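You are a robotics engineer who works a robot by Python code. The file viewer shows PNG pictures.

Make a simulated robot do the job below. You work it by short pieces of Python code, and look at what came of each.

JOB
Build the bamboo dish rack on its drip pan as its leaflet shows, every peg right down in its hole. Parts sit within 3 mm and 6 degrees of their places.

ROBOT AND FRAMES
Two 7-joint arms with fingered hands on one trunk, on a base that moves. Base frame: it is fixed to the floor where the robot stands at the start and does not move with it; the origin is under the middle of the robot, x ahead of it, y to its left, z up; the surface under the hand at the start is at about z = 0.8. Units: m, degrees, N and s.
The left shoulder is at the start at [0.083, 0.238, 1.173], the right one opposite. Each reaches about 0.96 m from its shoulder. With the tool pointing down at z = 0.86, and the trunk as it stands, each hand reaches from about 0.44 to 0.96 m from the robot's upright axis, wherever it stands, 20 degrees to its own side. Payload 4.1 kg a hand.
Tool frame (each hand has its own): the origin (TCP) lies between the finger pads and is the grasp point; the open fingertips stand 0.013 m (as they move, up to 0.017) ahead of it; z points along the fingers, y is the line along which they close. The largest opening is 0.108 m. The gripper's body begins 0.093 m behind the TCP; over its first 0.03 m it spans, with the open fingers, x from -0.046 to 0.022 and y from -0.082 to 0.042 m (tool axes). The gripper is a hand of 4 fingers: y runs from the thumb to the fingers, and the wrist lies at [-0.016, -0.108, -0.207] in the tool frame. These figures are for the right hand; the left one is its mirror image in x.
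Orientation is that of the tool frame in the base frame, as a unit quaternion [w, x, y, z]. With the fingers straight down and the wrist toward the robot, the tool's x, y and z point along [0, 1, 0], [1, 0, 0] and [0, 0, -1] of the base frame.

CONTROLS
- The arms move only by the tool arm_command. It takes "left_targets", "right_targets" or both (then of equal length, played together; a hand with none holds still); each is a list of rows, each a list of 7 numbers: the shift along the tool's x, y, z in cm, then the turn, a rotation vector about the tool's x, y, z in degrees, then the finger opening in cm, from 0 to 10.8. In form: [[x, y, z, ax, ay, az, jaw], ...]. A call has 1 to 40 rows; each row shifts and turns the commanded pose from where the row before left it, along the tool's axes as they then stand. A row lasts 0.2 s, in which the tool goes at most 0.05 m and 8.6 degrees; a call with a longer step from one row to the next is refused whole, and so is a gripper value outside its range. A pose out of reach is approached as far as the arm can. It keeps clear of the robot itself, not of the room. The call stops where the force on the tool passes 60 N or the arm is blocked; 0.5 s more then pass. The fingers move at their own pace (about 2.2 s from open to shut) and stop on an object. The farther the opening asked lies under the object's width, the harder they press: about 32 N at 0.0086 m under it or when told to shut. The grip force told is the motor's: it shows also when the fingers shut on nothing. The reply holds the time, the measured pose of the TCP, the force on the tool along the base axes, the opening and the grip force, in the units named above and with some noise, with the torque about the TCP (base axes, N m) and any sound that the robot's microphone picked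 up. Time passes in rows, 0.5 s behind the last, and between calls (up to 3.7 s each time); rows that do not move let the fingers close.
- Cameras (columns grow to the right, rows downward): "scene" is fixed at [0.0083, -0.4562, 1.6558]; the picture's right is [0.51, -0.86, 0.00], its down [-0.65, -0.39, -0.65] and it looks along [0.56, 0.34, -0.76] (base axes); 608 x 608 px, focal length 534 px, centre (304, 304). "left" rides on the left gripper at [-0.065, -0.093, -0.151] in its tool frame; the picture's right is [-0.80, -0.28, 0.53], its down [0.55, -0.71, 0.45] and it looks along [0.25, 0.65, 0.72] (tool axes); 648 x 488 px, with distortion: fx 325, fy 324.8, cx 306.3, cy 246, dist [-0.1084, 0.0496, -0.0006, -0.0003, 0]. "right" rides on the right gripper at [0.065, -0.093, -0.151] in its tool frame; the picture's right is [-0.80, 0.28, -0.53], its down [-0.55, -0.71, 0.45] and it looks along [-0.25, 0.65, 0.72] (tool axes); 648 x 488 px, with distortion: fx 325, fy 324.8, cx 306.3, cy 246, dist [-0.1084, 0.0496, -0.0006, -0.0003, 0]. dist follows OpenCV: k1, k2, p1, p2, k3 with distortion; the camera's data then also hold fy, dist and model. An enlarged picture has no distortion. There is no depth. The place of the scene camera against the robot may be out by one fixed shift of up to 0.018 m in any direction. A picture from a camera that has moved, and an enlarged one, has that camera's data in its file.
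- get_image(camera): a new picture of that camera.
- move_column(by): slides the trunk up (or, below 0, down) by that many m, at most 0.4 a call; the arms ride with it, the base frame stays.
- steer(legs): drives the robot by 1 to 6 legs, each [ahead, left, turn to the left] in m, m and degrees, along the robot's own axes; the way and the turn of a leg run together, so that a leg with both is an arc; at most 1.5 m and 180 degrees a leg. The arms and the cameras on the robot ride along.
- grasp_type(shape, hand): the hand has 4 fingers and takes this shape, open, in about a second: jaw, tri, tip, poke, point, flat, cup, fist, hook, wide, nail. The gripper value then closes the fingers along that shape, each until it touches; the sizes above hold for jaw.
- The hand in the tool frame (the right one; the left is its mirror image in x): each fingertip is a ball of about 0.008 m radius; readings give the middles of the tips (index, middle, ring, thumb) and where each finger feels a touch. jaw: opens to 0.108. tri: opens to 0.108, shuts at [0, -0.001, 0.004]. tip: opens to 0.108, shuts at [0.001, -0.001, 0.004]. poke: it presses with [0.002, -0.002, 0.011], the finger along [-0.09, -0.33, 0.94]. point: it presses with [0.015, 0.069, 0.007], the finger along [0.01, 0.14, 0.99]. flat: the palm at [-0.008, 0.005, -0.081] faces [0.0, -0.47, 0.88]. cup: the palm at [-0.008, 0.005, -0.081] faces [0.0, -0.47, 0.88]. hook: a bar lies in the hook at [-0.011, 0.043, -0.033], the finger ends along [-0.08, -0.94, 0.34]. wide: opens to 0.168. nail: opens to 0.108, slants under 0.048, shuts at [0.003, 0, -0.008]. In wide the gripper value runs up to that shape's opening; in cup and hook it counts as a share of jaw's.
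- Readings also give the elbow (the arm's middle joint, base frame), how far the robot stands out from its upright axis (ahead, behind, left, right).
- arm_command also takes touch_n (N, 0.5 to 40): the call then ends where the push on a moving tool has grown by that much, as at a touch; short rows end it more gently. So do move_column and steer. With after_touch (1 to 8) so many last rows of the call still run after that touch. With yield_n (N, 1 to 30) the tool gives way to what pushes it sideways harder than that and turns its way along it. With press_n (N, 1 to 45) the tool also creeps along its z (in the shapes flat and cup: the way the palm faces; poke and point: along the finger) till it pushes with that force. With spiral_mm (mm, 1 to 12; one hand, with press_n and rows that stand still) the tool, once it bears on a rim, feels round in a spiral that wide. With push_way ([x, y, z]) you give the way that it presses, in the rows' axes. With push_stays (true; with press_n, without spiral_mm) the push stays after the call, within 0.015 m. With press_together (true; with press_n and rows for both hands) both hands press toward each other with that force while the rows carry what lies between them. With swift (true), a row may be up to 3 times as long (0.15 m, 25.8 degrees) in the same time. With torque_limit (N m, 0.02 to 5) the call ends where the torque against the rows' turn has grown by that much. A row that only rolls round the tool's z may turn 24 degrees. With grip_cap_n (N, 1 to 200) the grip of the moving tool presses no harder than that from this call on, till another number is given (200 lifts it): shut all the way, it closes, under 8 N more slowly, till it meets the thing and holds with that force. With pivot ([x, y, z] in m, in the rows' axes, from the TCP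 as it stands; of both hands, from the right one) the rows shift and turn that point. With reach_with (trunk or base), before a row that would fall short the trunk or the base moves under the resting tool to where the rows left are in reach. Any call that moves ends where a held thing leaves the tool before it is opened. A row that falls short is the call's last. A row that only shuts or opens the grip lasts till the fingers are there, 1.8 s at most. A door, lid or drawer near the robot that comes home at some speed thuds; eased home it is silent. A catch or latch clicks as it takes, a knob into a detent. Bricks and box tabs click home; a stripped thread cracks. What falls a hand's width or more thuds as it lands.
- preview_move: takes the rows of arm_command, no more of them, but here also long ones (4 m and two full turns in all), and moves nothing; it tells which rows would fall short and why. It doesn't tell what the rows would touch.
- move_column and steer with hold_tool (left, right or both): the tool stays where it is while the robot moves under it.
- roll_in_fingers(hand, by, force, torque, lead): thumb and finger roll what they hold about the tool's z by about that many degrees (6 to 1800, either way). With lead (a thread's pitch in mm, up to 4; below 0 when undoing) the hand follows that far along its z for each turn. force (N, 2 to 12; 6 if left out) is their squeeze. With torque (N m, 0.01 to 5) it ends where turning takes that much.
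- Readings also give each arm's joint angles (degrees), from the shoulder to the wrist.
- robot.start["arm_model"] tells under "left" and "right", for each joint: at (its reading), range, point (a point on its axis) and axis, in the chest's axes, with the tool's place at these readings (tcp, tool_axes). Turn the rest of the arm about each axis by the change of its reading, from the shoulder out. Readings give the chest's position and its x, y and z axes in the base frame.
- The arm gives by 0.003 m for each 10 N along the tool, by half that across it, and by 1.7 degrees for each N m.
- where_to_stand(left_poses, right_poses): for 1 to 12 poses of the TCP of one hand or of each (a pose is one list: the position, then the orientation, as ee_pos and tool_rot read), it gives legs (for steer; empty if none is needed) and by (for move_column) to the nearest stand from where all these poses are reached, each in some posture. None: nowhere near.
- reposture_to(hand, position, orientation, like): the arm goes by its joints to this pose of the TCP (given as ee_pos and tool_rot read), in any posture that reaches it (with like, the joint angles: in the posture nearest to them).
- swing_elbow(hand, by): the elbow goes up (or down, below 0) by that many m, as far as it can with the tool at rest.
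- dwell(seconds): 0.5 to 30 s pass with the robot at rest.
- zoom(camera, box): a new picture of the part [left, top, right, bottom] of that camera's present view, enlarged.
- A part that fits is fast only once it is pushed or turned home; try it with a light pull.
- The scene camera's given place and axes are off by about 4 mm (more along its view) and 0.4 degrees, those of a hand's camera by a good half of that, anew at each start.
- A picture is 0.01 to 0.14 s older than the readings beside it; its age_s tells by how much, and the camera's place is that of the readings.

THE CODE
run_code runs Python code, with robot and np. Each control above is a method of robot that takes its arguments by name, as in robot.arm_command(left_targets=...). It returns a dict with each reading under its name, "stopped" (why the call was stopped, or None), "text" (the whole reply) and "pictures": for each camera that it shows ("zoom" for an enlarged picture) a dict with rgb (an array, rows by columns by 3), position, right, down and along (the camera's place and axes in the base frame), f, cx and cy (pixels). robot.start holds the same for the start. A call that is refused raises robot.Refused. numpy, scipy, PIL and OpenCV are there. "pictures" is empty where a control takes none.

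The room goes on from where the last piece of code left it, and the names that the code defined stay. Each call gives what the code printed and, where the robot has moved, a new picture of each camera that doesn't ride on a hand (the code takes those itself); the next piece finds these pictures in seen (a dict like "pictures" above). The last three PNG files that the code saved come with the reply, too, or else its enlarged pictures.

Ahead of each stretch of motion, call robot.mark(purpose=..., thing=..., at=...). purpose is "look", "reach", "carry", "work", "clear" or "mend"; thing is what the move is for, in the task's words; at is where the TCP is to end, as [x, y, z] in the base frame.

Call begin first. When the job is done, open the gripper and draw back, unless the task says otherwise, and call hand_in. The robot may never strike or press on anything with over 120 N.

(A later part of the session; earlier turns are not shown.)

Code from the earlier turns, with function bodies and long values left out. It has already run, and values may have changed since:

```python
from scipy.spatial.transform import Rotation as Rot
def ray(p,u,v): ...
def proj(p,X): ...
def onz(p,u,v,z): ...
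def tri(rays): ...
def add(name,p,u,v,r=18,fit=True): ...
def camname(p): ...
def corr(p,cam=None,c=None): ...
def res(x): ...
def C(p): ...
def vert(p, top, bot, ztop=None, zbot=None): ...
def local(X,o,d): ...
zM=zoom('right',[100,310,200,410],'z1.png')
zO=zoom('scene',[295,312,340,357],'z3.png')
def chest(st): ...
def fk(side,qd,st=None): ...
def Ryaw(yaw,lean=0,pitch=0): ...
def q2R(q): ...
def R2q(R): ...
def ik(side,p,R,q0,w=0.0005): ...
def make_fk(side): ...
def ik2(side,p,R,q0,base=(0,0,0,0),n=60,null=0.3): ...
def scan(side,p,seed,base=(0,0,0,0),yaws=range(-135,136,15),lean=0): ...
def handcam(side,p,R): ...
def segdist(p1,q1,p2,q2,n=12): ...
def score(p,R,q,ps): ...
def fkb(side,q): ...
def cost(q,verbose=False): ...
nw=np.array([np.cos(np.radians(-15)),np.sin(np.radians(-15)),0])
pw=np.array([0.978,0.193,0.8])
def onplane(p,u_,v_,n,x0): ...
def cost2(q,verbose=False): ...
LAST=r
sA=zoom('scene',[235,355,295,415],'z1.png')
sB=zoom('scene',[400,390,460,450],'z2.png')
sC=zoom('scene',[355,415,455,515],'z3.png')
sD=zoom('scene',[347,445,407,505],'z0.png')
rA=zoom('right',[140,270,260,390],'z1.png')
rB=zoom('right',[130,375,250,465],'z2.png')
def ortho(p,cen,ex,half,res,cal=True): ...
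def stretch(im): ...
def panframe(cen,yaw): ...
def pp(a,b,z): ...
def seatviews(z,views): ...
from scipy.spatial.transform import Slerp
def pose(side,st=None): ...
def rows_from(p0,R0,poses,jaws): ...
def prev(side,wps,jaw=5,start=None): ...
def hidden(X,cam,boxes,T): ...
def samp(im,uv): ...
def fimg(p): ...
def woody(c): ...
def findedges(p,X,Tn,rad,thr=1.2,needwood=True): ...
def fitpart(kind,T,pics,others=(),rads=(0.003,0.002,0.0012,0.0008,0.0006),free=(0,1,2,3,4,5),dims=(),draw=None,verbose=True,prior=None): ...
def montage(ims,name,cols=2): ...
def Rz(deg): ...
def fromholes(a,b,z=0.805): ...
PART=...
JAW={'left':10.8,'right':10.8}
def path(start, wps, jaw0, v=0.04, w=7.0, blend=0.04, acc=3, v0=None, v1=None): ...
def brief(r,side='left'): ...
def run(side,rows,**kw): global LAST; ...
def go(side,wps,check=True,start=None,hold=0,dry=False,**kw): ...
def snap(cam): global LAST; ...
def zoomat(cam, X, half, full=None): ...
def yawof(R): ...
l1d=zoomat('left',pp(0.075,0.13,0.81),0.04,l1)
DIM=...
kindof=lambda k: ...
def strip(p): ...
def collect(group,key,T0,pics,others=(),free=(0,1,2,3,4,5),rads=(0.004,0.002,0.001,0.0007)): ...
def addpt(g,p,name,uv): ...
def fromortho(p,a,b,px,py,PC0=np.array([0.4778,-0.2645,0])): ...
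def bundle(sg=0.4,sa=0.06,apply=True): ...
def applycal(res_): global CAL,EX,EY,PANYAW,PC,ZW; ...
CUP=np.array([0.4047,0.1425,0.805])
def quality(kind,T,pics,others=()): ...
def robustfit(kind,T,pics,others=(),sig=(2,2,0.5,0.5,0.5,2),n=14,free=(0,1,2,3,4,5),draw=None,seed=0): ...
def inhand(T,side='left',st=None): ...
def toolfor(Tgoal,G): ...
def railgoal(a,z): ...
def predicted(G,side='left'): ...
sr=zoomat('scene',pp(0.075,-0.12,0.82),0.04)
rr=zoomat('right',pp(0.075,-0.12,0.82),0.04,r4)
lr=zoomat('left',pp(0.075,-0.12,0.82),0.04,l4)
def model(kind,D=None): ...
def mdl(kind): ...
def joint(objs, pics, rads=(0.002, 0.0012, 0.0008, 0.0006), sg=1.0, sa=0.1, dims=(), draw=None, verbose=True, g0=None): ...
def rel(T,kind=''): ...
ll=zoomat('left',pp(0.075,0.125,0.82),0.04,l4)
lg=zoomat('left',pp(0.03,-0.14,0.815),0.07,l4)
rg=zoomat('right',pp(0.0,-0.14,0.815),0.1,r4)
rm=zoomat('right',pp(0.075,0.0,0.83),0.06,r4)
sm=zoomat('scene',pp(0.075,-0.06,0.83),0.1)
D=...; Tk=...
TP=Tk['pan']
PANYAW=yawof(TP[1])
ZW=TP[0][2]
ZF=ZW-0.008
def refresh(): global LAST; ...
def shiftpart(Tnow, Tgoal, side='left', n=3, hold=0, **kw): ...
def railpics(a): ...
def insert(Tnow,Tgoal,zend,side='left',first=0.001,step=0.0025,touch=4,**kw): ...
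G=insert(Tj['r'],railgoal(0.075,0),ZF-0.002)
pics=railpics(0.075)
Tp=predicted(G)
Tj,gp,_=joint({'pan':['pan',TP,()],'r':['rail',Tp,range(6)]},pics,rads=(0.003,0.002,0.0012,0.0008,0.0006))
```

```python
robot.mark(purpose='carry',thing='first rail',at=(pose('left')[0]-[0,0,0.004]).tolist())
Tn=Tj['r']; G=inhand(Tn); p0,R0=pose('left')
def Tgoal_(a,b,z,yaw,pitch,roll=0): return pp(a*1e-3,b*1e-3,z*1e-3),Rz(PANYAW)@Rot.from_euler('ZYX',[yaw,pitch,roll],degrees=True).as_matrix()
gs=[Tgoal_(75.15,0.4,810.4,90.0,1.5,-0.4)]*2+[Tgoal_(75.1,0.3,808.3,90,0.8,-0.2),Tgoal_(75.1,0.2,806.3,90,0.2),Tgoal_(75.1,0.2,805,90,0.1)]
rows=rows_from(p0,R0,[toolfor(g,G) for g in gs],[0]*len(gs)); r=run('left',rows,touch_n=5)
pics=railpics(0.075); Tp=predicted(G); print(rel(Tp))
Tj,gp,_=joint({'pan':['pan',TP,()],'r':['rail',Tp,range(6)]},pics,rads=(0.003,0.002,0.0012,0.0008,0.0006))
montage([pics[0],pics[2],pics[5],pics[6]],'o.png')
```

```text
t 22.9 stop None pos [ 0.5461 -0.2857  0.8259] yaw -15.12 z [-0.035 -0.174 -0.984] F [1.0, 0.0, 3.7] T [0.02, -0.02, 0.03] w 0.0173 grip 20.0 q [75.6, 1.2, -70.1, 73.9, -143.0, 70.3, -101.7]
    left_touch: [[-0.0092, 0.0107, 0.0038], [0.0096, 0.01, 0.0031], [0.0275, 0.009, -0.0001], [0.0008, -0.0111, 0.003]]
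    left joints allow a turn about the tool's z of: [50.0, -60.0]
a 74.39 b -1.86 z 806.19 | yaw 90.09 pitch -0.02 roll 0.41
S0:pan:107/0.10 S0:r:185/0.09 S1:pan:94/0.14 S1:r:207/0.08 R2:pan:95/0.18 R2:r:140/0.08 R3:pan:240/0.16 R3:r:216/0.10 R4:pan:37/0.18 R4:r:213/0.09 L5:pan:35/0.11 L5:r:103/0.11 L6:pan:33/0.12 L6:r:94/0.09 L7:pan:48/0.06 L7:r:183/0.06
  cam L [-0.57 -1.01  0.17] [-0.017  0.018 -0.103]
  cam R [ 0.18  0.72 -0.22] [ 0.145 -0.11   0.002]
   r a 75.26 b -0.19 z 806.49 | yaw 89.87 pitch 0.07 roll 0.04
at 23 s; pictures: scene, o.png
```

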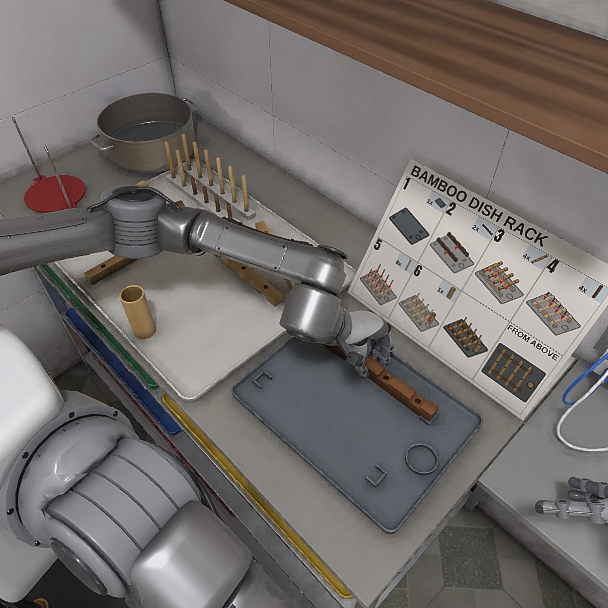

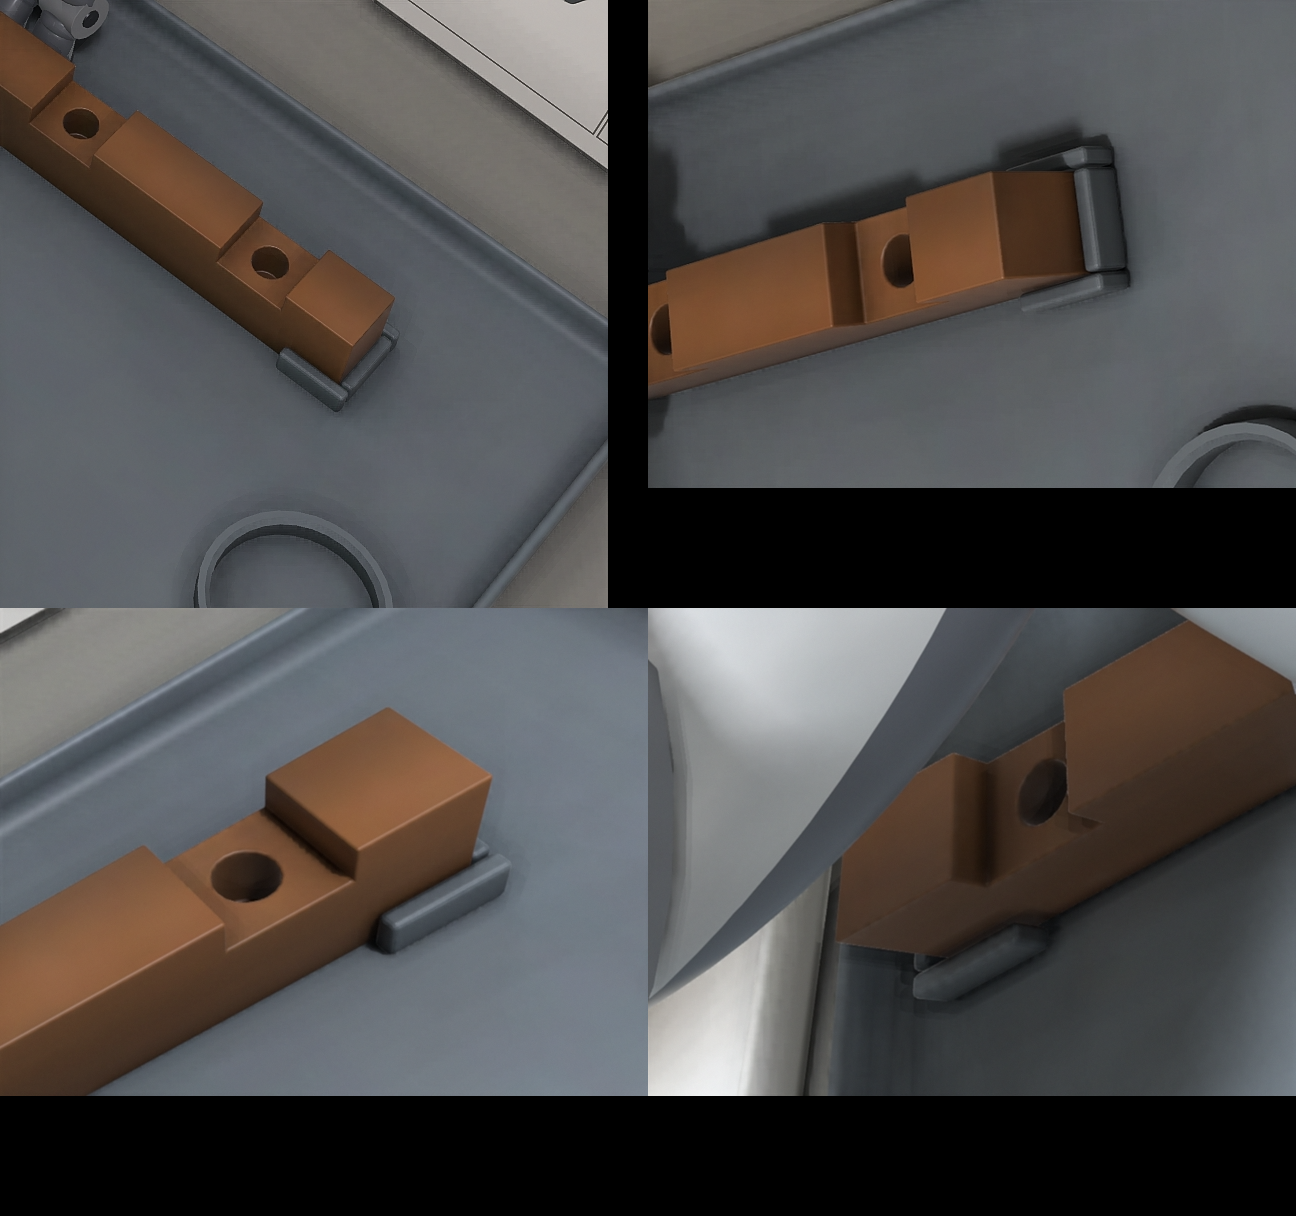

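```python
PLACED={'RF':Tj['r']}
S0=C(dict(robot.start['pictures']['scene'],cam='S')); b=onz(S0,55,193,0.81); print('towel holder',b,tri([ray(S0,14,118),(b,np.array([0,0,1.]))]), onz(S0,146,160,0.80), 'pot rim',onz(S0,146,118,0.91))
T=PART['R2']; yw=yawof(T[1])+90-2.5; Rg=Ryaw(yw,-10); pg=np.r_[T[0][:2],0.8265]-Ryaw(yw)[:,0]*0.004
q,e,mg,ps=ik2('left',pg,Rg,[50,60,-50,100,-130,70,-80],null=0.05); print(q.round(),ps[3],ps[5])
p0,R0=pose('left')
robot.mark(purpose='clear',thing='first rail',at=(p0+[0,0,0.05]).tolist())
r=run('left',[[0,0,0,0,0,0,3.6]])
robot.mark(purpose='reach',thing='second rail',at=pg.tolist())
r=go('left',[(p0+[0,0,0.07],R0,4.2),(pg+[0,0,0.07],Rg,4.2),(pg,Rg,4.2)],v=0.042,blend=0.045)
l3=snap('left'); s1=zoomat('scene',T[0]+[0,0,0.03],0.17); montage([l3,s1],'o.png')
Tb=robustfit('rail',T,[l3],free=(0,1,5),n=6); Ta=fitpart('rail',T,[s1],free=(0,1,5)); p,R=pose('left'); print(R.T@(Tb[0]+[0,0,0.0219]-p))
```

```text
towel holder [0.6155 0.6288 0.81  ] (array([0.6083, 0.6327, 1.0206]), [0.008117220730839023, 0.008117220730838825]) [0.8514 0.5426 0.8   ] pot rim [0.8832 0.5391 0.91  ]
[  65.   71.  -79.  104. -134.   77.  -61.] [0.3194 0.5429 1.1717] [0.5127 0.3126 1.0274]
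t 25.1 stop None pos [ 0.5466 -0.2859  0.8257] yaw -15.27 z [-0.033 -0.173 -0.984] F [0.2, 1.1, 0.0] T [-0.01, -0.03, 0.0] w 0.0366 grip 0.0 q [75.7, 1.2, -70.1, 73.9, -143.0, 70.3, -101.8]
    left_mean force: [-0.54, 0.29, 0.66]
    right_mean force: [-0.21, 0.04, 0.03]
    left joints allow a turn about the tool's z of: [50.0, -60.0]
t 29.9 stop None pos [0.6158 0.3777 0.8262] yaw 57.57 z [ 0.151 -0.096 -0.984] F [0.7, -0.5, -0.5] T [-0.03, 0.01, 0.03] w 0.0409 grip 0.2 q [51.6, 69.8, -60.0, 104.3, -138.5, 82.2, -68.8]
    left joints allow a turn about the tool's z of: [70.0, -280.0]
   rows 22 err mm [ 1.32  1.34 -0.3 ] deg [-0.15 -0.24 -0.14]
score 176
rail [0.6092 0.3794 0.8046] yaw -29.93 pitch 0.00 roll 0.00 n [253] med 0.32 mm 
rail [0.6111 0.3786 0.8046] yaw -29.79 pitch 0.00 roll 0.00 n [374] med 0.09 mm 
[ 0.0063 -0.0021 -0.0014]
at 30 s; pictures: scene, o.png
```

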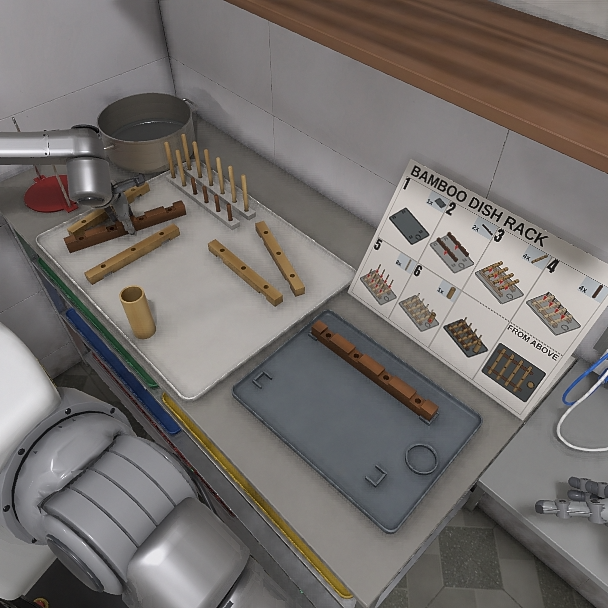

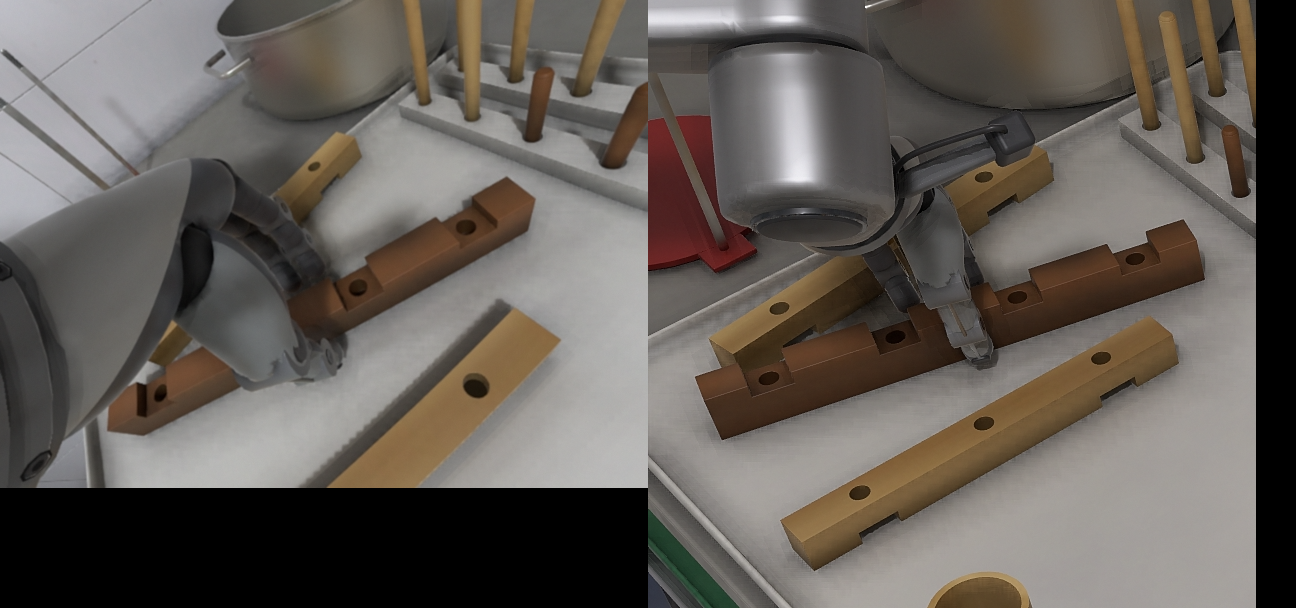

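```python
r=run('left',[[0.1,-0.1,0,0,0,0,3.0],[0,0,0,0,0,0,0]],grip_cap_n=20)
assert 0.012<r['left_gripper_width']<0.024
l3=snap('left'); s1=zoomat('scene',T[0]+[0,0,0.03],0.17)
Ta=robustfit('rail',T,[s1],free=(0,1,5),n=8); Ta=fitpart('rail',Ta,[s1],free=(0,1,3,4,5),rads=(0.001,0.0007))
Tw=(Ta[0],Ta[1]@Rz(180)); G=inhand(Tw); print(G)
G=(G[0],G[1]@Rz(0.7))   # the first rail turned on a little after lifting
pH,RH=toolfor(railgoal(-0.075,0.821),G); pT,RT=pose('left')
robot.mark(purpose='carry',thing='second rail',at=toolfor(railgoal(-0.075,ZF),G)[0].tolist())
mid=np.array([0.58,0.12,0.905]); Rm=Slerp([0,1],Rot.from_matrix([RT,RH]))(0.65).as_matrix()
wps=[(pT+[0,0,0.07],RT,0),(mid,Rm,0),(pH+[0.01,0.02,0.06],RH,0),(pH,RH,0)]
poses,_=path((pT,RT),wps,0,v=0.038,blend=[0.04,0.1,0.04])
# clearance of rail and hand from cup and pegs along the way
PEG={'B1':(0.8025,0.1735),'D1':(0.755,0.1865),'D4':(0.79,0.3195),'F5':(0.802,0.364),'F6':(0.814,0.408),'cup':tuple(CUP[:2])}
for k,xy in PEG.items():
    a=np.array([*xy,0.8]); b=np.array([*xy,0.92 if k[0]!='D' else 0.865]); dmin=9;dh=9
    for p,R in poses:
        c=p+R@G[0]; ax=R@G[1][:,0]; dmin=min(dmin,segdist(c-0.14*ax,c+0.14*ax,a,b,30)); dh=min(dh,segdist(p,p+R@[0,-0.04,-0.08],a,b))
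    print(k,round(dmin,3),round(dh,3))
go('left',wps,v=0.038,blend=[0.04,0.1,0.04],dry=True)
```

```text
t 31.8 stop None pos [0.6136 0.3784 0.8272] yaw 57.36 z [ 0.152 -0.096 -0.984] F [0.5, -0.1, 0.5] T [-0.01, -0.07, -0.04] w 0.0154 grip 19.7 q [51.6, 69.8, -60.0, 104.7, -138.6, 82.4, -68.6]
    left_touch: [[-0.0079, 0.0101, 0.0038], [0.0102, 0.009, 0.0035], [0.0279, 0.0063, -0.0001], [0.0008, -0.0133, 0.0032]]
    left joints allow a turn about the tool's z of: [70.0, -280.0]
score 534
rail [0.6111 0.3782 0.8046] yaw -28.94 pitch 0.00 roll 0.00 n [370] med 0.11 mm 
rail [0.6111 0.3781 0.8046] yaw -29.16 pitch -0.18 roll -0.31 n [376] med 0.10 mm 
(array([ 0.006 , -0.0016,  0.0219]), array([[ 0.9824, -0.0608, -0.1768],
       [-0.0607, -0.9981,  0.0061],
       [-0.1768,  0.0048, -0.9842]]))
B1 0.106 0.214
D1 0.06 0.169
D4 0.056 0.185
F5 0.086 0.189
F6 0.125 0.203
cup 0.101 0.139
24 every row is in reach
left fingertips at the last pose, as now bent (base frame): [[0.417, -0.272, 0.837], [0.421, -0.254, 0.834], [0.425, -0.236, 0.835], [0.388, -0.254, 0.836]]
at 32 s; pictures: scene, 174_zoom.png
```

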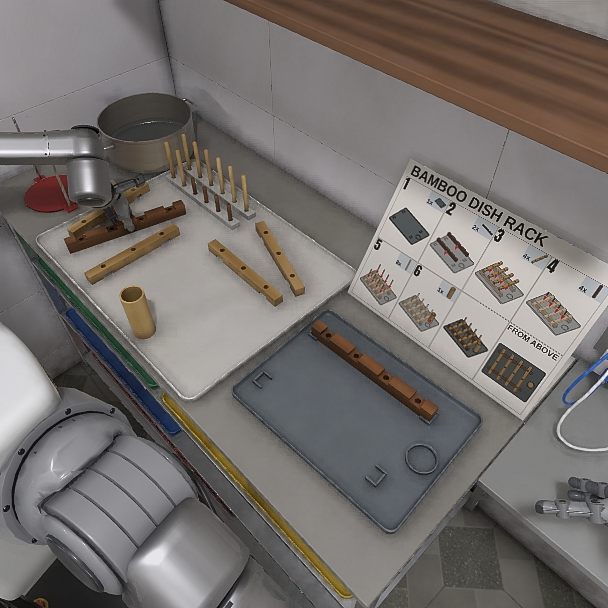

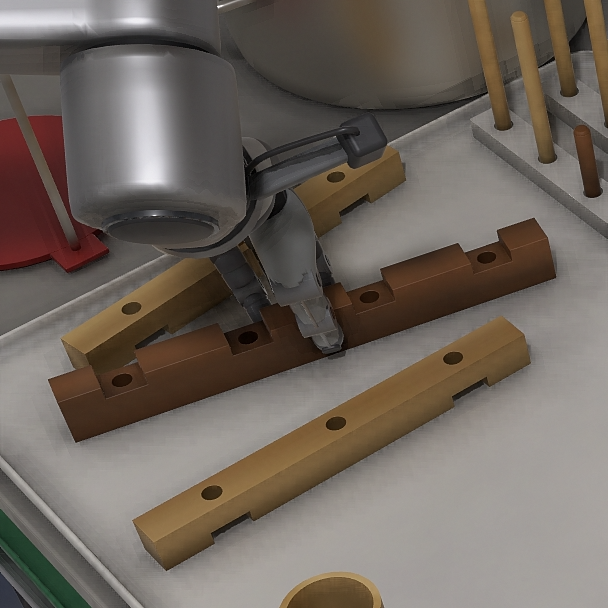

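```python
G=(G[0],G[1]@Rz(-0.5)); pH,RH=toolfor(railgoal(-0.075,0.821),G)
wps=[(pT+[0,0,0.07],RT,0),(mid,Rm,0),(pH+[0.01,0.02,0.06],RH,0),(pH,RH,0)]
r=go('left',wps,v=0.038,blend=[0.04,0.1,0.04])
pics=railpics(-0.075); Tp=predicted(G); print('pred',rel(Tp))
Ta=robustfit('rail',Tp,[pics[0],pics[1],pics[2]],n=10); print(rel(Ta))
Tj,gp,_=joint({'pan':['pan',TP,()],'f':['rail',PLACED['RF'],(0,1,5)],'r':['rail',Ta,range(6)]},pics,rads=(0.003,0.002,0.0012,0.0008,0.0006))
montage([pics[1],pics[3],pics[5],pics[6]],'o.png')
```

```text
t 37.1 stop None pos [ 0.4027 -0.2595  0.8406] yaw -15.74 z [-0.045 -0.172 -0.984] F [0.8, 0.5, -0.7] T [0.01, 0.02, 0.02] w 0.0148 grip 20.6 q [77.2, 1.7, -76.0, 99.0, -144.3, 86.6, -82.1]
    left_touch: [[-0.009, 0.0099, 0.0034], [0.0094, 0.0082, 0.003], [0.0283, 0.0077, 0.0], [0.0007, -0.0135, 0.0028]]
    left joints allow a turn about the tool's z of: [70.0, -120.0]
   rows 24 err mm [ 1.25 -3.   -3.04] deg [0.01 0.17 0.09]
pred a -73.21 b -2.68 z 817.96 | yaw 90.09 pitch 0.02 roll 0.17
score 756
rail [ 0.4037 -0.2541  0.8195] yaw 77.07 pitch -0.52 roll 1.07 n [192, 212, 117] med 0.08 mm 
a -71.93 b 0.67 z 819.53 | yaw 89.22 pitch -0.52 roll 1.07
S0:pan:104/0.07 S0:r:191/0.08 S1:pan:71/0.13 S1:f:152/0.06 S1:r:214/0.08 R2:pan:79/0.17 R2:r:118/0.07 R3:pan:232/0.16 R3:f:231/0.08 R3:r:173/0.16 R4:pan:11/0.31 R4:r:207/0.07 L5:pan:48/0.17 L5:r:108/0.12 L6:pan:42/0.18 L6:r:98/0.08 L7:pan:139/0.17 L7:f:87/0.07 L7:r:138/0.09
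  cam L [-0.95 -0.54 -1.23] [-0.106 -0.006 -0.098]
  cam R [ 0.02  0.71 -0.17] [ 0.125 -0.06   0.033]
   f a 75.52 b -0.25 z 806.49 | yaw 89.91 pitch 0.07 roll 0.04
   r a -71.76 b 0.71 z 818.99 | yaw 89.20 pitch -0.30 roll 1.00
at 37 s; pictures: scene, o.png
```

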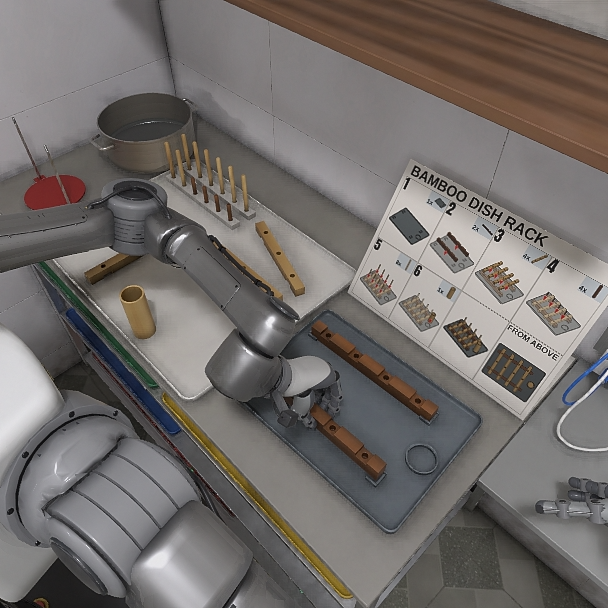

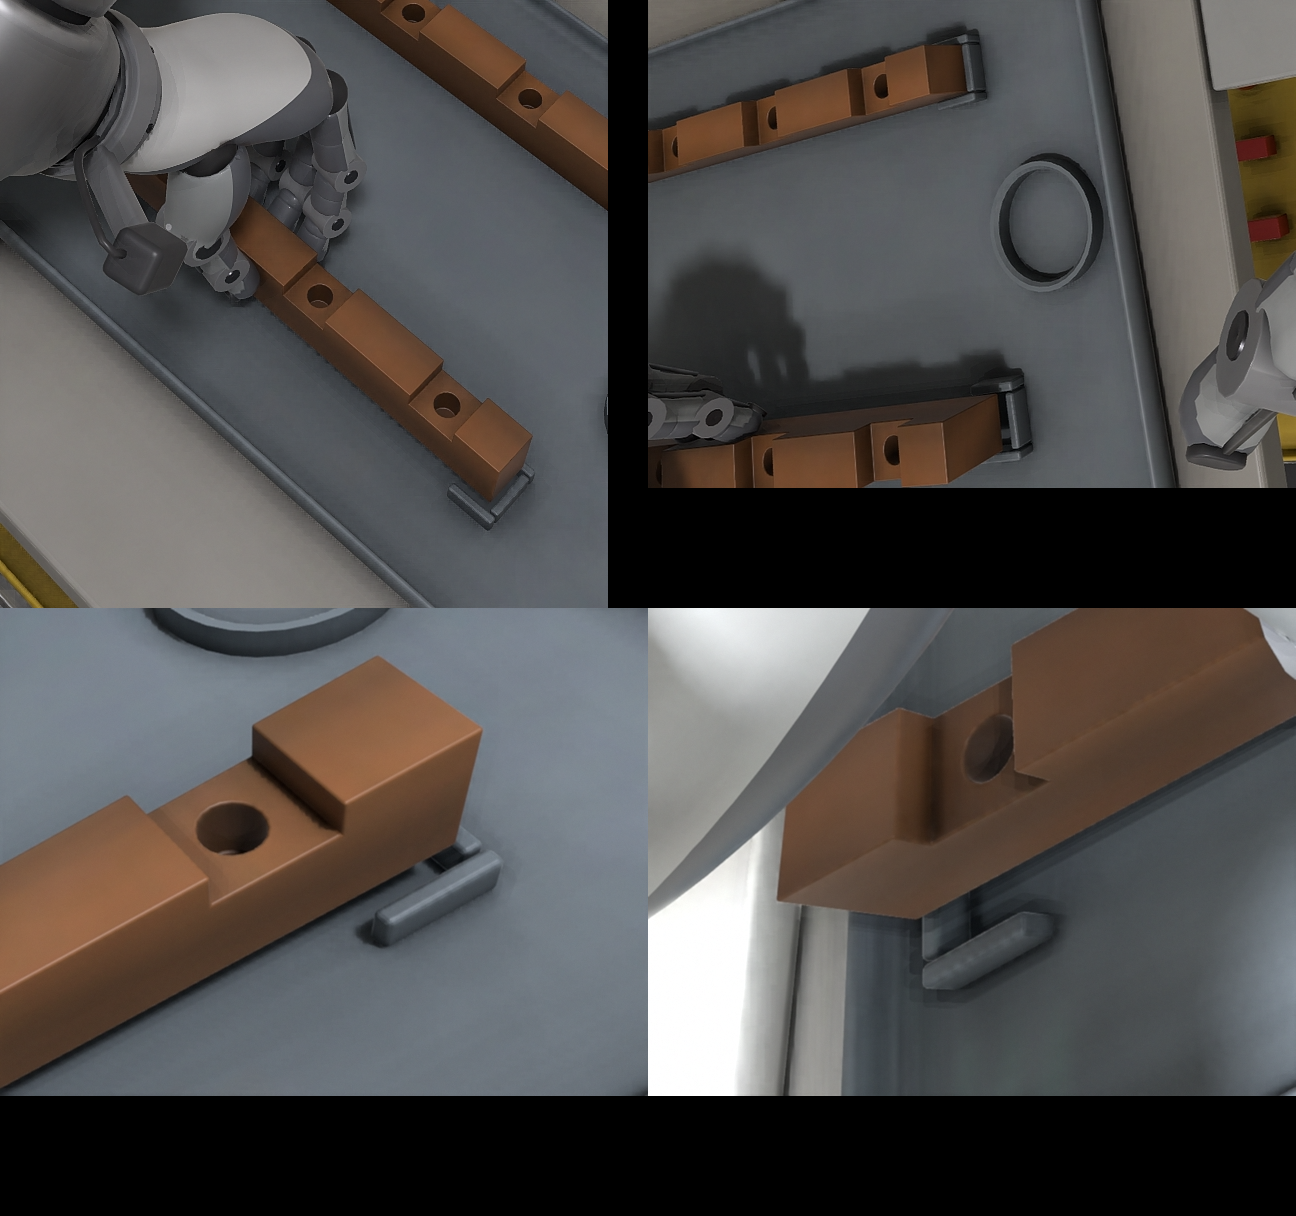

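```python
PLACED['RF']=Tj['f']
G=shiftpart(Tj['r'],Tgoal_(-74.9,0.05,ZW*1e3+1.6,90,0))
pics=railpics(-0.075); Tp=Tgoal_(-74.9,0.05,ZW*1e3+1.6,90,0)
Tj,gp,_=joint({'pan':['pan',TP,()],'f':['rail',PLACED['RF'],(0,1,5)],'r':['rail',Tp,range(6)]},pics,rads=(0.003,0.002,0.0012,0.0008,0.0006))
montage([pics[0],pics[2],pics[5],pics[6]],'o.png')
```

```text
t 38.2 stop None pos [ 0.4005 -0.2583  0.8358] yaw -14.51 z [-0.029 -0.181 -0.983] F [0.1, 0.1, -1.1] T [0.02, 0.03, -0.01] w 0.0147 grip 20.1 q [76.8, 1.0, -76.8, 99.5, -146.0, 87.7, -79.9]
    left_touch: [[-0.0091, 0.0091, 0.0044], [0.01, 0.0093, 0.0046], [0.0273, 0.0077, -0.0007], [0.0012, -0.0132, 0.0027]]
    left joints allow a turn about the tool's z of: [70.0, -120.0]
   err mm [ 1.28  1.01 -1.61] deg [0.01 0.18 0.42]
S0:pan:100/0.07 S0:r:189/0.10 S1:pan:69/0.13 S1:f:152/0.06 S1:r:211/0.10 R2:pan:68/0.18 R2:r:122/0.07 R3:pan:218/0.17 R3:f:233/0.08 R3:r:183/0.14 R4:pan:10/0.10 R4:r:202/0.09 L5:pan:49/0.15 L5:r:108/0.11 L6:pan:32/0.20 L6:r:100/0.06 L7:pan:130/0.14 L7:f:87/0.08 L7:r:135/0.09
  cam L [-0.84 -0.3  -2.38] [-0.081  0.009 -0.061]
  cam R [-0.04  0.47 -0.4 ] [ 0.099 -0.043  0.041]
   f a 75.53 b -0.23 z 806.49 | yaw 89.91 pitch 0.07 roll 0.04
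   r a -74.19 b -0.37 z 814.96 | yaw 90.17 pitch -0.26 roll -0.10
at 38 s; pictures: scene, o.png
```

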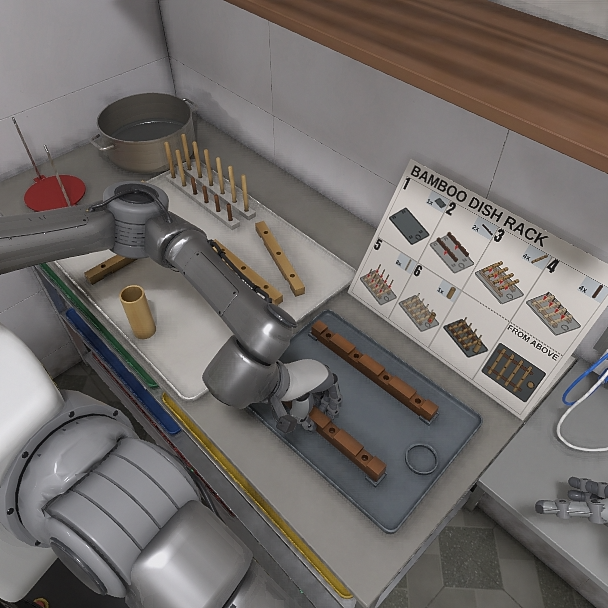

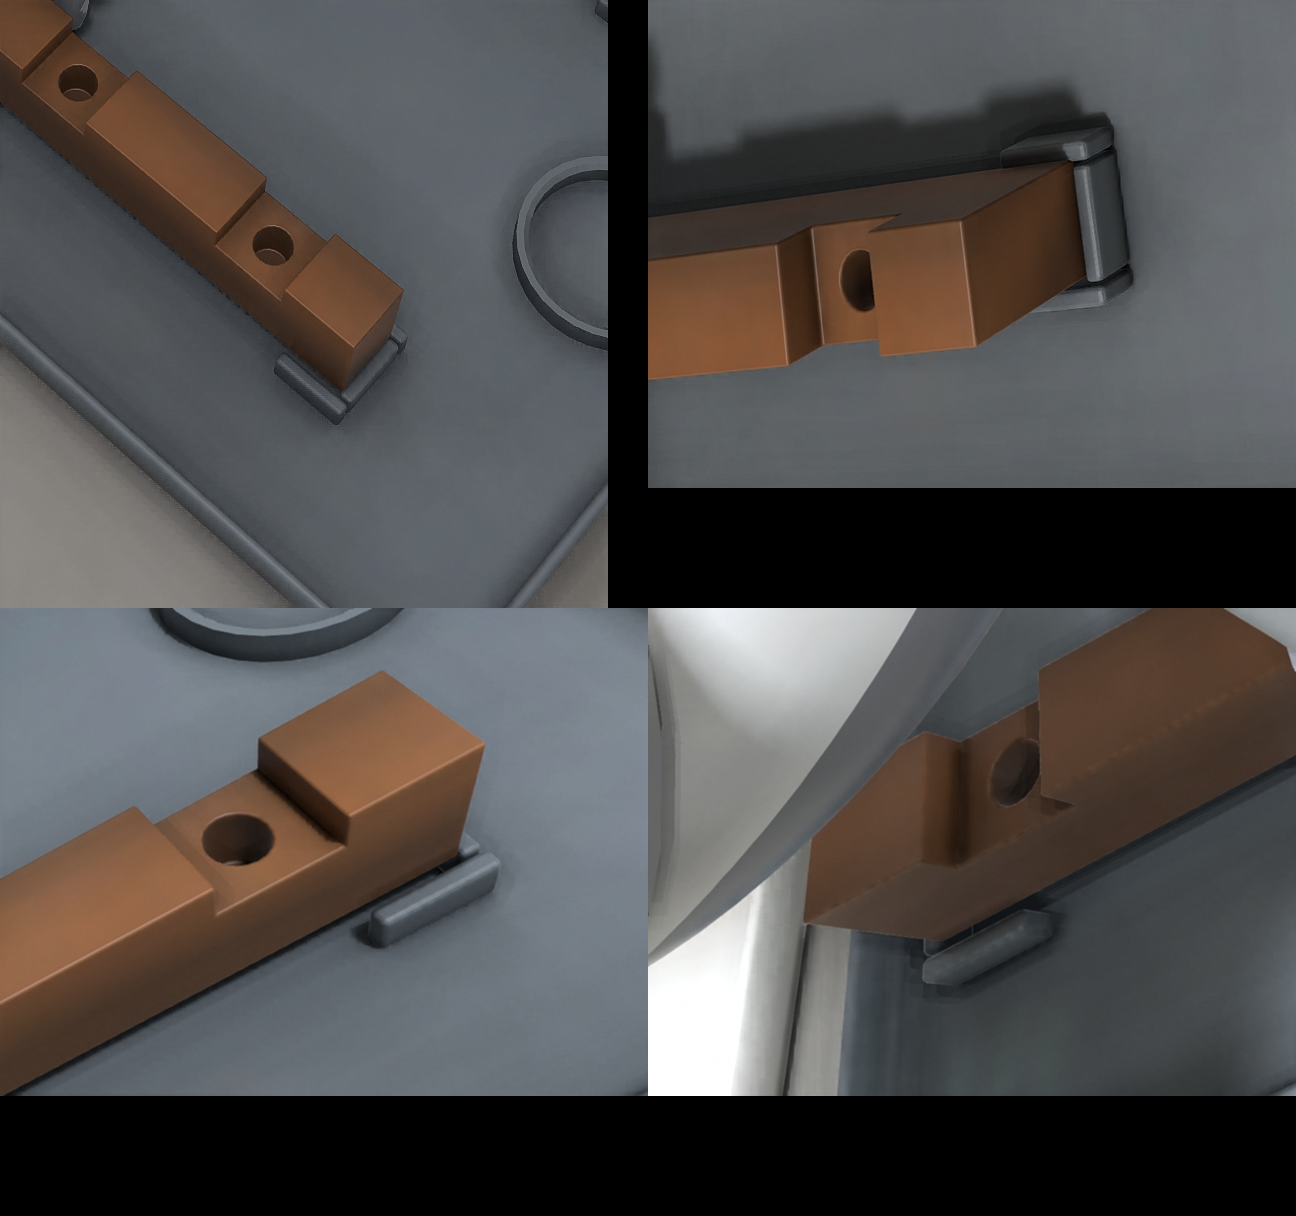

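```python
G=insert(Tj['r'],Tgoal_(-74.95,0.35,0,90,0),ZF-0.0015,first=0.0,touch=5)
pics=railpics(-0.075); Tp=Tgoal_(-74.9,0,predicted(G)[0][2]*1e3,90,0)
Ta=robustfit('rail',Tp,[pics[0],pics[1],pics[2]],n=8,sig=(0.5,0.5,1.5,1,0.3,0.2))
Tj,gp,_=joint({'pan':['pan',TP,()],'f':['rail',PLACED['RF'],(0,1,5)],'r':['rail',Ta,range(6)]},pics,rads=(0.003,0.002,0.0012,0.0008,0.0006))
montage([pics[0],pics[2],pics[5],pics[6]],'o.png')
```

```text
t 40.1 stop None pos [ 0.3992 -0.2573  0.827 ] yaw -15.09 z [-0.031 -0.179 -0.983] F [0.6, -1.1, 1.9] T [-0.01, -0.02, 0.04] w 0.0147 grip 19.9 q [76.3, 1.1, -77.7, 99.2, -146.5, 86.6, -80.0]
    left_touch: [[-0.0077, 0.0095, 0.0042], [0.009, 0.0088, 0.0045], [0.0268, 0.0072, 0.0003], [0.0005, -0.0125, 0.0028]]
    left joints allow a turn about the tool's z of: [70.0, -110.0]
   part by readings a -75.64 b 0.36 z 806.17 | yaw 89.59 pitch -0.34 roll -0.06
score 701
rail [ 0.4004 -0.2538  0.8072] yaw 78.13 pitch -0.27 roll 0.14 n [181, 208, 115] med 0.10 mm 
S0:pan:106/0.05 S0:r:181/0.09 S1:pan:66/0.10 S1:f:152/0.05 S1:r:202/0.09 R2:pan:76/0.15 R2:r:118/0.12 R3:pan:226/0.16 R3:f:235/0.08 R3:r:193/0.16 R4:pan:14/0.17 R4:r:188/0.10 L5:pan:55/0.15 L5:r:103/0.09 L6:pan:34/0.16 L6:r:93/0.10 L7:pan:129/0.11 L7:f:86/0.09 L7:r:116/0.10
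  cam L [-0.96 -1.35 -2.14] [-0.076 -0.054  0.018]
  cam R [-0.06  0.41 -0.3 ] [ 0.075 -0.046  0.056]
   f a 75.53 b -0.24 z 806.49 | yaw 89.91 pitch 0.07 roll 0.04
   r a -74.94 b 0.21 z 806.44 | yaw 90.15 pitch 0.11 roll 0.14
at 40 s; pictures: scene, o.png
```

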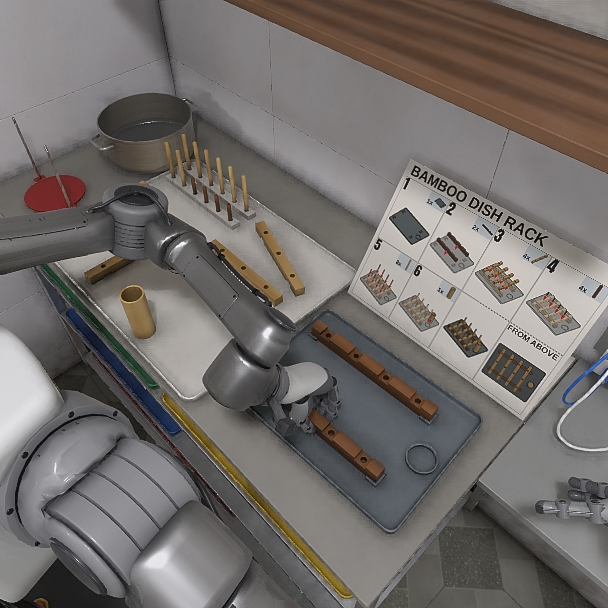

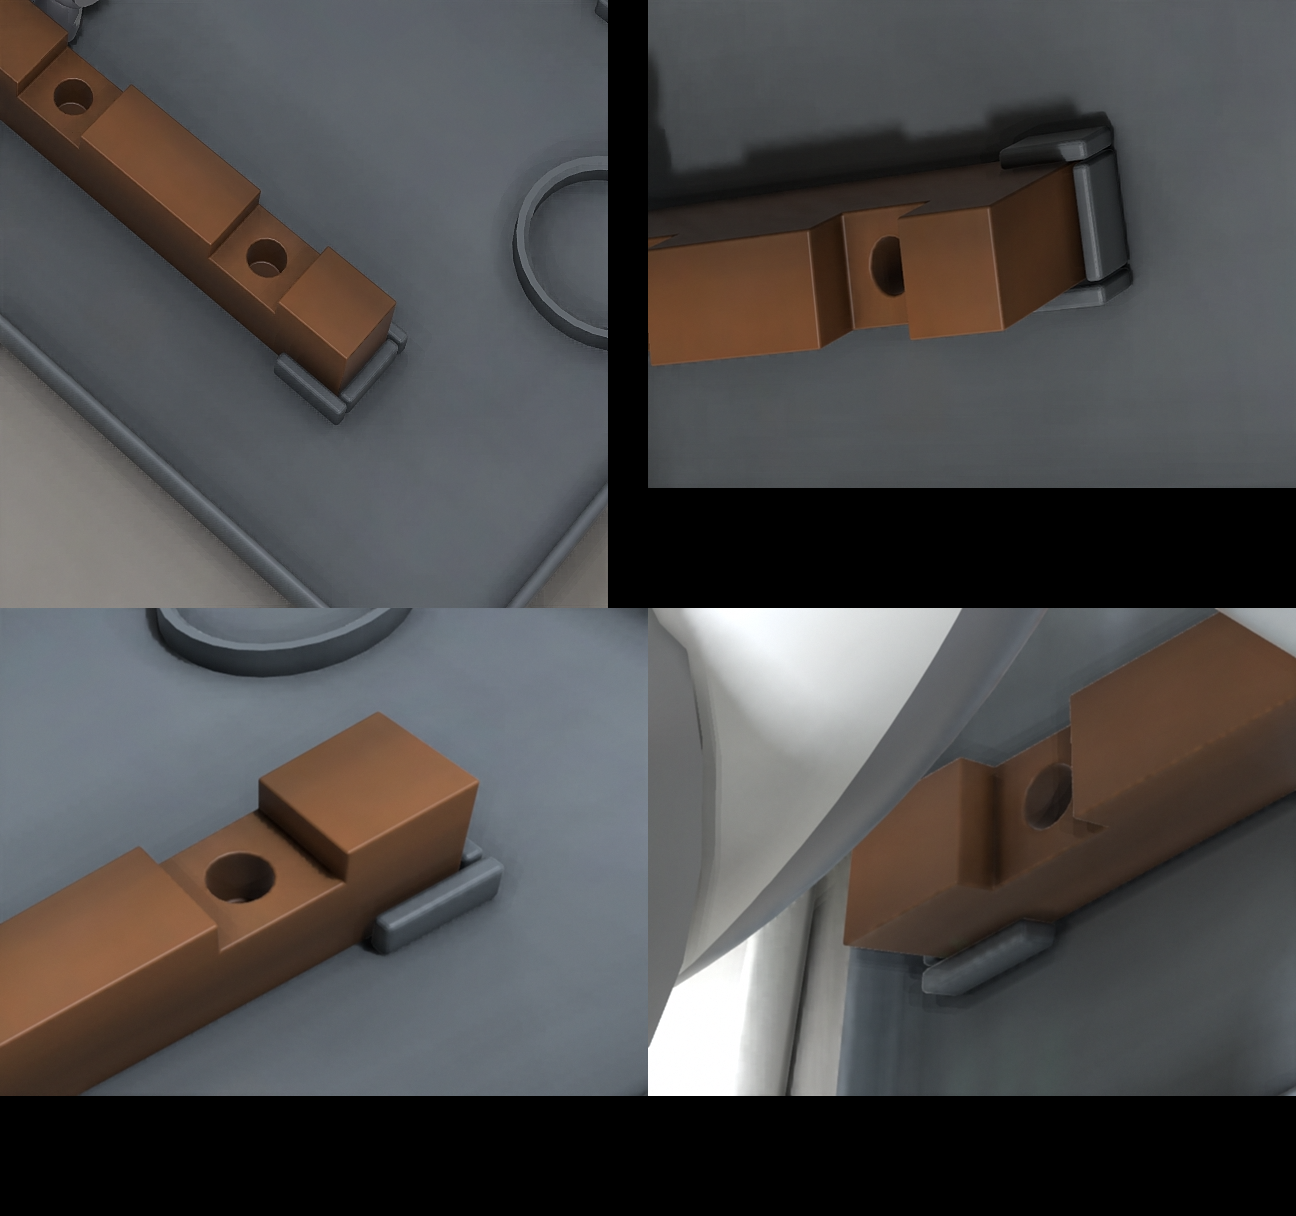

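```python
PLACED['RN']=Tj['r']; PLACED['RF']=Tj['f']
qn=np.array(LAST['left_joint angles']); p0,R0=pose('left')
qa,e,mg,ps=ik2('left',p0+[0,0,0.07],R0,qn,null=0.0); print(qa.round())
def wallclear(X): return -(np.array(X)-pw)@nw
def simjoint(qa,qb,n=21):
    P_=[];zmin=9;shelf=9;leaf=9
    for s in np.linspace(0,1,n):
        p,R,ps=fkb('left',qa+(qb-qa)*s); P_.append(p)
        pts=[(p+R@[0,0.04,0],0.025),(p+R@[0,-0.04,0],0.025),(p+R@[0,0,-0.1],0.055),(p+R@[-0.065,-0.093,-0.151],0.03),(ps[5],0.07),(ps[6],0.06)]
        for X,r_ in pts:
            d=wallclear(X); zmin=min(zmin,X[2]-r_); shelf=min(shelf,np.hypot(max(0,d-0.26),max(0,1.33-X[2]))-r_)
            if X[1]<-0.1 and X[2]<1.15: leaf=min(leaf,(d-0.175+(X[2]-0.8)*0.5)*0.89-r_)
    P_=np.array(P_); dv=P_[-1]-P_[0]; t=np.clip((P_-P_[0])@dv/(dv@dv),0,1); dev=np.linalg.norm(P_-P_[0]-t[:,None]*dv,axis=1).max()
    return dict(dev=round(dev,3),len=round(np.linalg.norm(np.diff(P_,axis=0),axis=1).sum(),2),zmin=round(zmin,3),zmax=round(P_[:,2].max(),2),shelf=round(shelf,3),leaf=round(leaf,3))
for k,dy in (('C2',-90),('C1',-90),('C3',-90),('C4',-90)):
    T=PART[k]; yw=yawof(T[1])+dy-3; pg=np.r_[T[0][:2],0.9]
    for sd in ([60,40,-50,100,60,-70,50],[85,45,-95,100,50,-40,50],[105,45,-125,100,30,-20,50]):
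        qb,e,mg,ps=ik2('left',pg,Ryaw(yw,-8),sd,null=0.02); print(k,qb.round(),round(e,4),round(mg),ps[3].round(2),simjoint(qa,qb))
for b_ in (0.105,-0.105):
    for sd in ([70,10,-60,80,60,-70,50],[95,0,-95,80,60,-40,50],[115,0,-125,80,30,-20,50]):
        qb,e,mg,ps=ik2('left',pp(0,b_,0.84),Ryaw(-105,-8),sd,null=0.02); print(b_,qb.round(),round(e,4),round(mg),ps[3].round(2))
```

```text
[  78.    1.  -69.  102. -143.   94.  -85.]
C2 [ 53.  43. -57. 116.  42. -73.  62.] 0.0 28 [0.38 0.43 1.03] {'dev': np.float64(0.318), 'len': np.float64(1.06), 'zmin': np.float64(0.868), 'zmax': np.float64(1.21), 'shelf': np.float64(0.111), 'leaf': np.float64(0.14)}
C2 [ 76.  53. -87. 117.  43. -53.  81.] 0.0 27 [0.41 0.45 1.17] {'dev': np.float64(0.202), 'len': np.float64(0.85), 'zmin': np.float64(0.857), 'zmax': np.float64(1.1), 'shelf': np.float64(0.184), 'leaf': np.float64(0.133)}
C2 [  92.   53. -110.  116.   39.  -40.   97.] 0.0 28 [0.42 0.42 1.25] {'dev': np.float64(0.133), 'len': np.float64(0.72), 'zmin': np.float64(0.843), 'zmax': np.float64(1.01), 'shelf': np.float64(0.194), 'leaf': np.float64(0.152)}
C1 [ 61.  35. -55.  94.  59. -62.  31.] 0.0 50 [0.42 0.37 1.05] {'dev': np.float64(0.341), 'len': np.float64(1.12), 'zmin': np.float64(0.866), 'zmax': np.float64(1.22), 'shelf': np.float64(0.074), 'leaf': np.float64(0.029)}
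C1 [ 84.  44. -93.  96.  70. -35.  47.] 0.0 48 [0.45 0.38 1.2 ] {'dev': np.float64(0.21), 'len': np.float64(0.91), 'zmin': np.float64(0.85), 'zmax': np.float64(1.09), 'shelf': np.float64(0.137), 'leaf': np.float64(0.035)}
C1 [  99.   41. -116.   95.   71.  -18.   59.] 0.0 31 [0.45 0.34 1.27] {'dev': np.float64(0.137), 'len': np.float64(0.8), 'zmin': np.float64(0.832), 'zmax': np.float64(1.0), 'shelf': np.float64(0.157), 'leaf': np.float64(0.054)}
C3 [ 51.  65. -44.  97. 117. -89. -65.] 0.0 26 [0.32 0.54 1.11] {'dev': np.float64(0.433), 'len': np.float64(1.5), 'zmin': np.float64(0.859), 'zmax': np.float64(1.26), 'shelf': np.float64(0.018), 'leaf': np.float64(0.221)}
C3 [ 71.  71. -74.  96. 130. -75. -74.] 0.0 34 [0.33 0.53 1.2 ] {'dev': np.float64(0.395), 'len': np.float64(1.44), 'zmin': np.float64(0.855), 'zmax': np.float64(1.21), 'shelf': np.float64(0.068), 'leaf': np.float64(0.097)}
C3 [  92.   68. -124.   81.  -23.   66.   70.] 0.0 23 [0.36 0.5  1.26] {'dev': np.float64(0.085), 'len': np.float64(0.62), 'zmin': np.float64(0.772), 'zmax': np.float64(0.9), 'shelf': np.float64(0.191), 'leaf': np.float64(0.188)}
C4 [ 66.  61. -59.  53. 122. -98. -90.] 0.0 17 [0.37 0.5  1.15] {'dev': np.float64(0.479), 'len': np.float64(1.65), 'zmin': np.float64(0.837), 'zmax': np.float64(1.21), 'shelf': np.float64(0.061), 'leaf': np.float64(0.163)}
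C4 [ 71.  62. -72.  52. 130. -95. -93.] 0.0 20 [0.37 0.5  1.17] {'dev': np.float64(0.465), 'len': np.float64(1.63), 'zmin': np.float64(0.833), 'zmax': np.float64(1.18), 'shelf': np.float64(0.091), 'leaf': np.float64(0.038)}
C4 [  80.   60. -123.   36.  -13.   92.   58.] 0.0 23 [0.38 0.48 1.19] {'dev': np.float64(0.129), 'len': np.float64(0.82), 'zmin': np.float64(0.738), 'zmax': np.float64(0.9), 'shelf': np.float64(0.18), 'leaf': np.float64(0.162)}
0.105 [ 65.  16. -64.  94.  87. -66. -21.] 0.0 39 [0.44 0.25 1.03]
0.105 [ 86.  21. -89.  94. 110. -41. -26.] 0.0 44 [0.48 0.23 1.16]
0.105 [ 104.   15. -129.   84.   11.   28.   84.] 0.0 18 [0.47 0.17 1.26]
-0.105 [ 83. -11. -74.  61.  97. -54. -23.] 0.0 12 [0.41 0.04 1.1 ]
-0.105 [ 89. -11. -82.  60. 108. -48. -26.] 0.0 12 [0.42 0.04 1.13]
-0.105 [ 102.  -14. -125.   47.    5.   40.  107.] 0.0 9 [0.4  0.01 1.18]
at 40 s; pictures: none, as the robot has not moved
```

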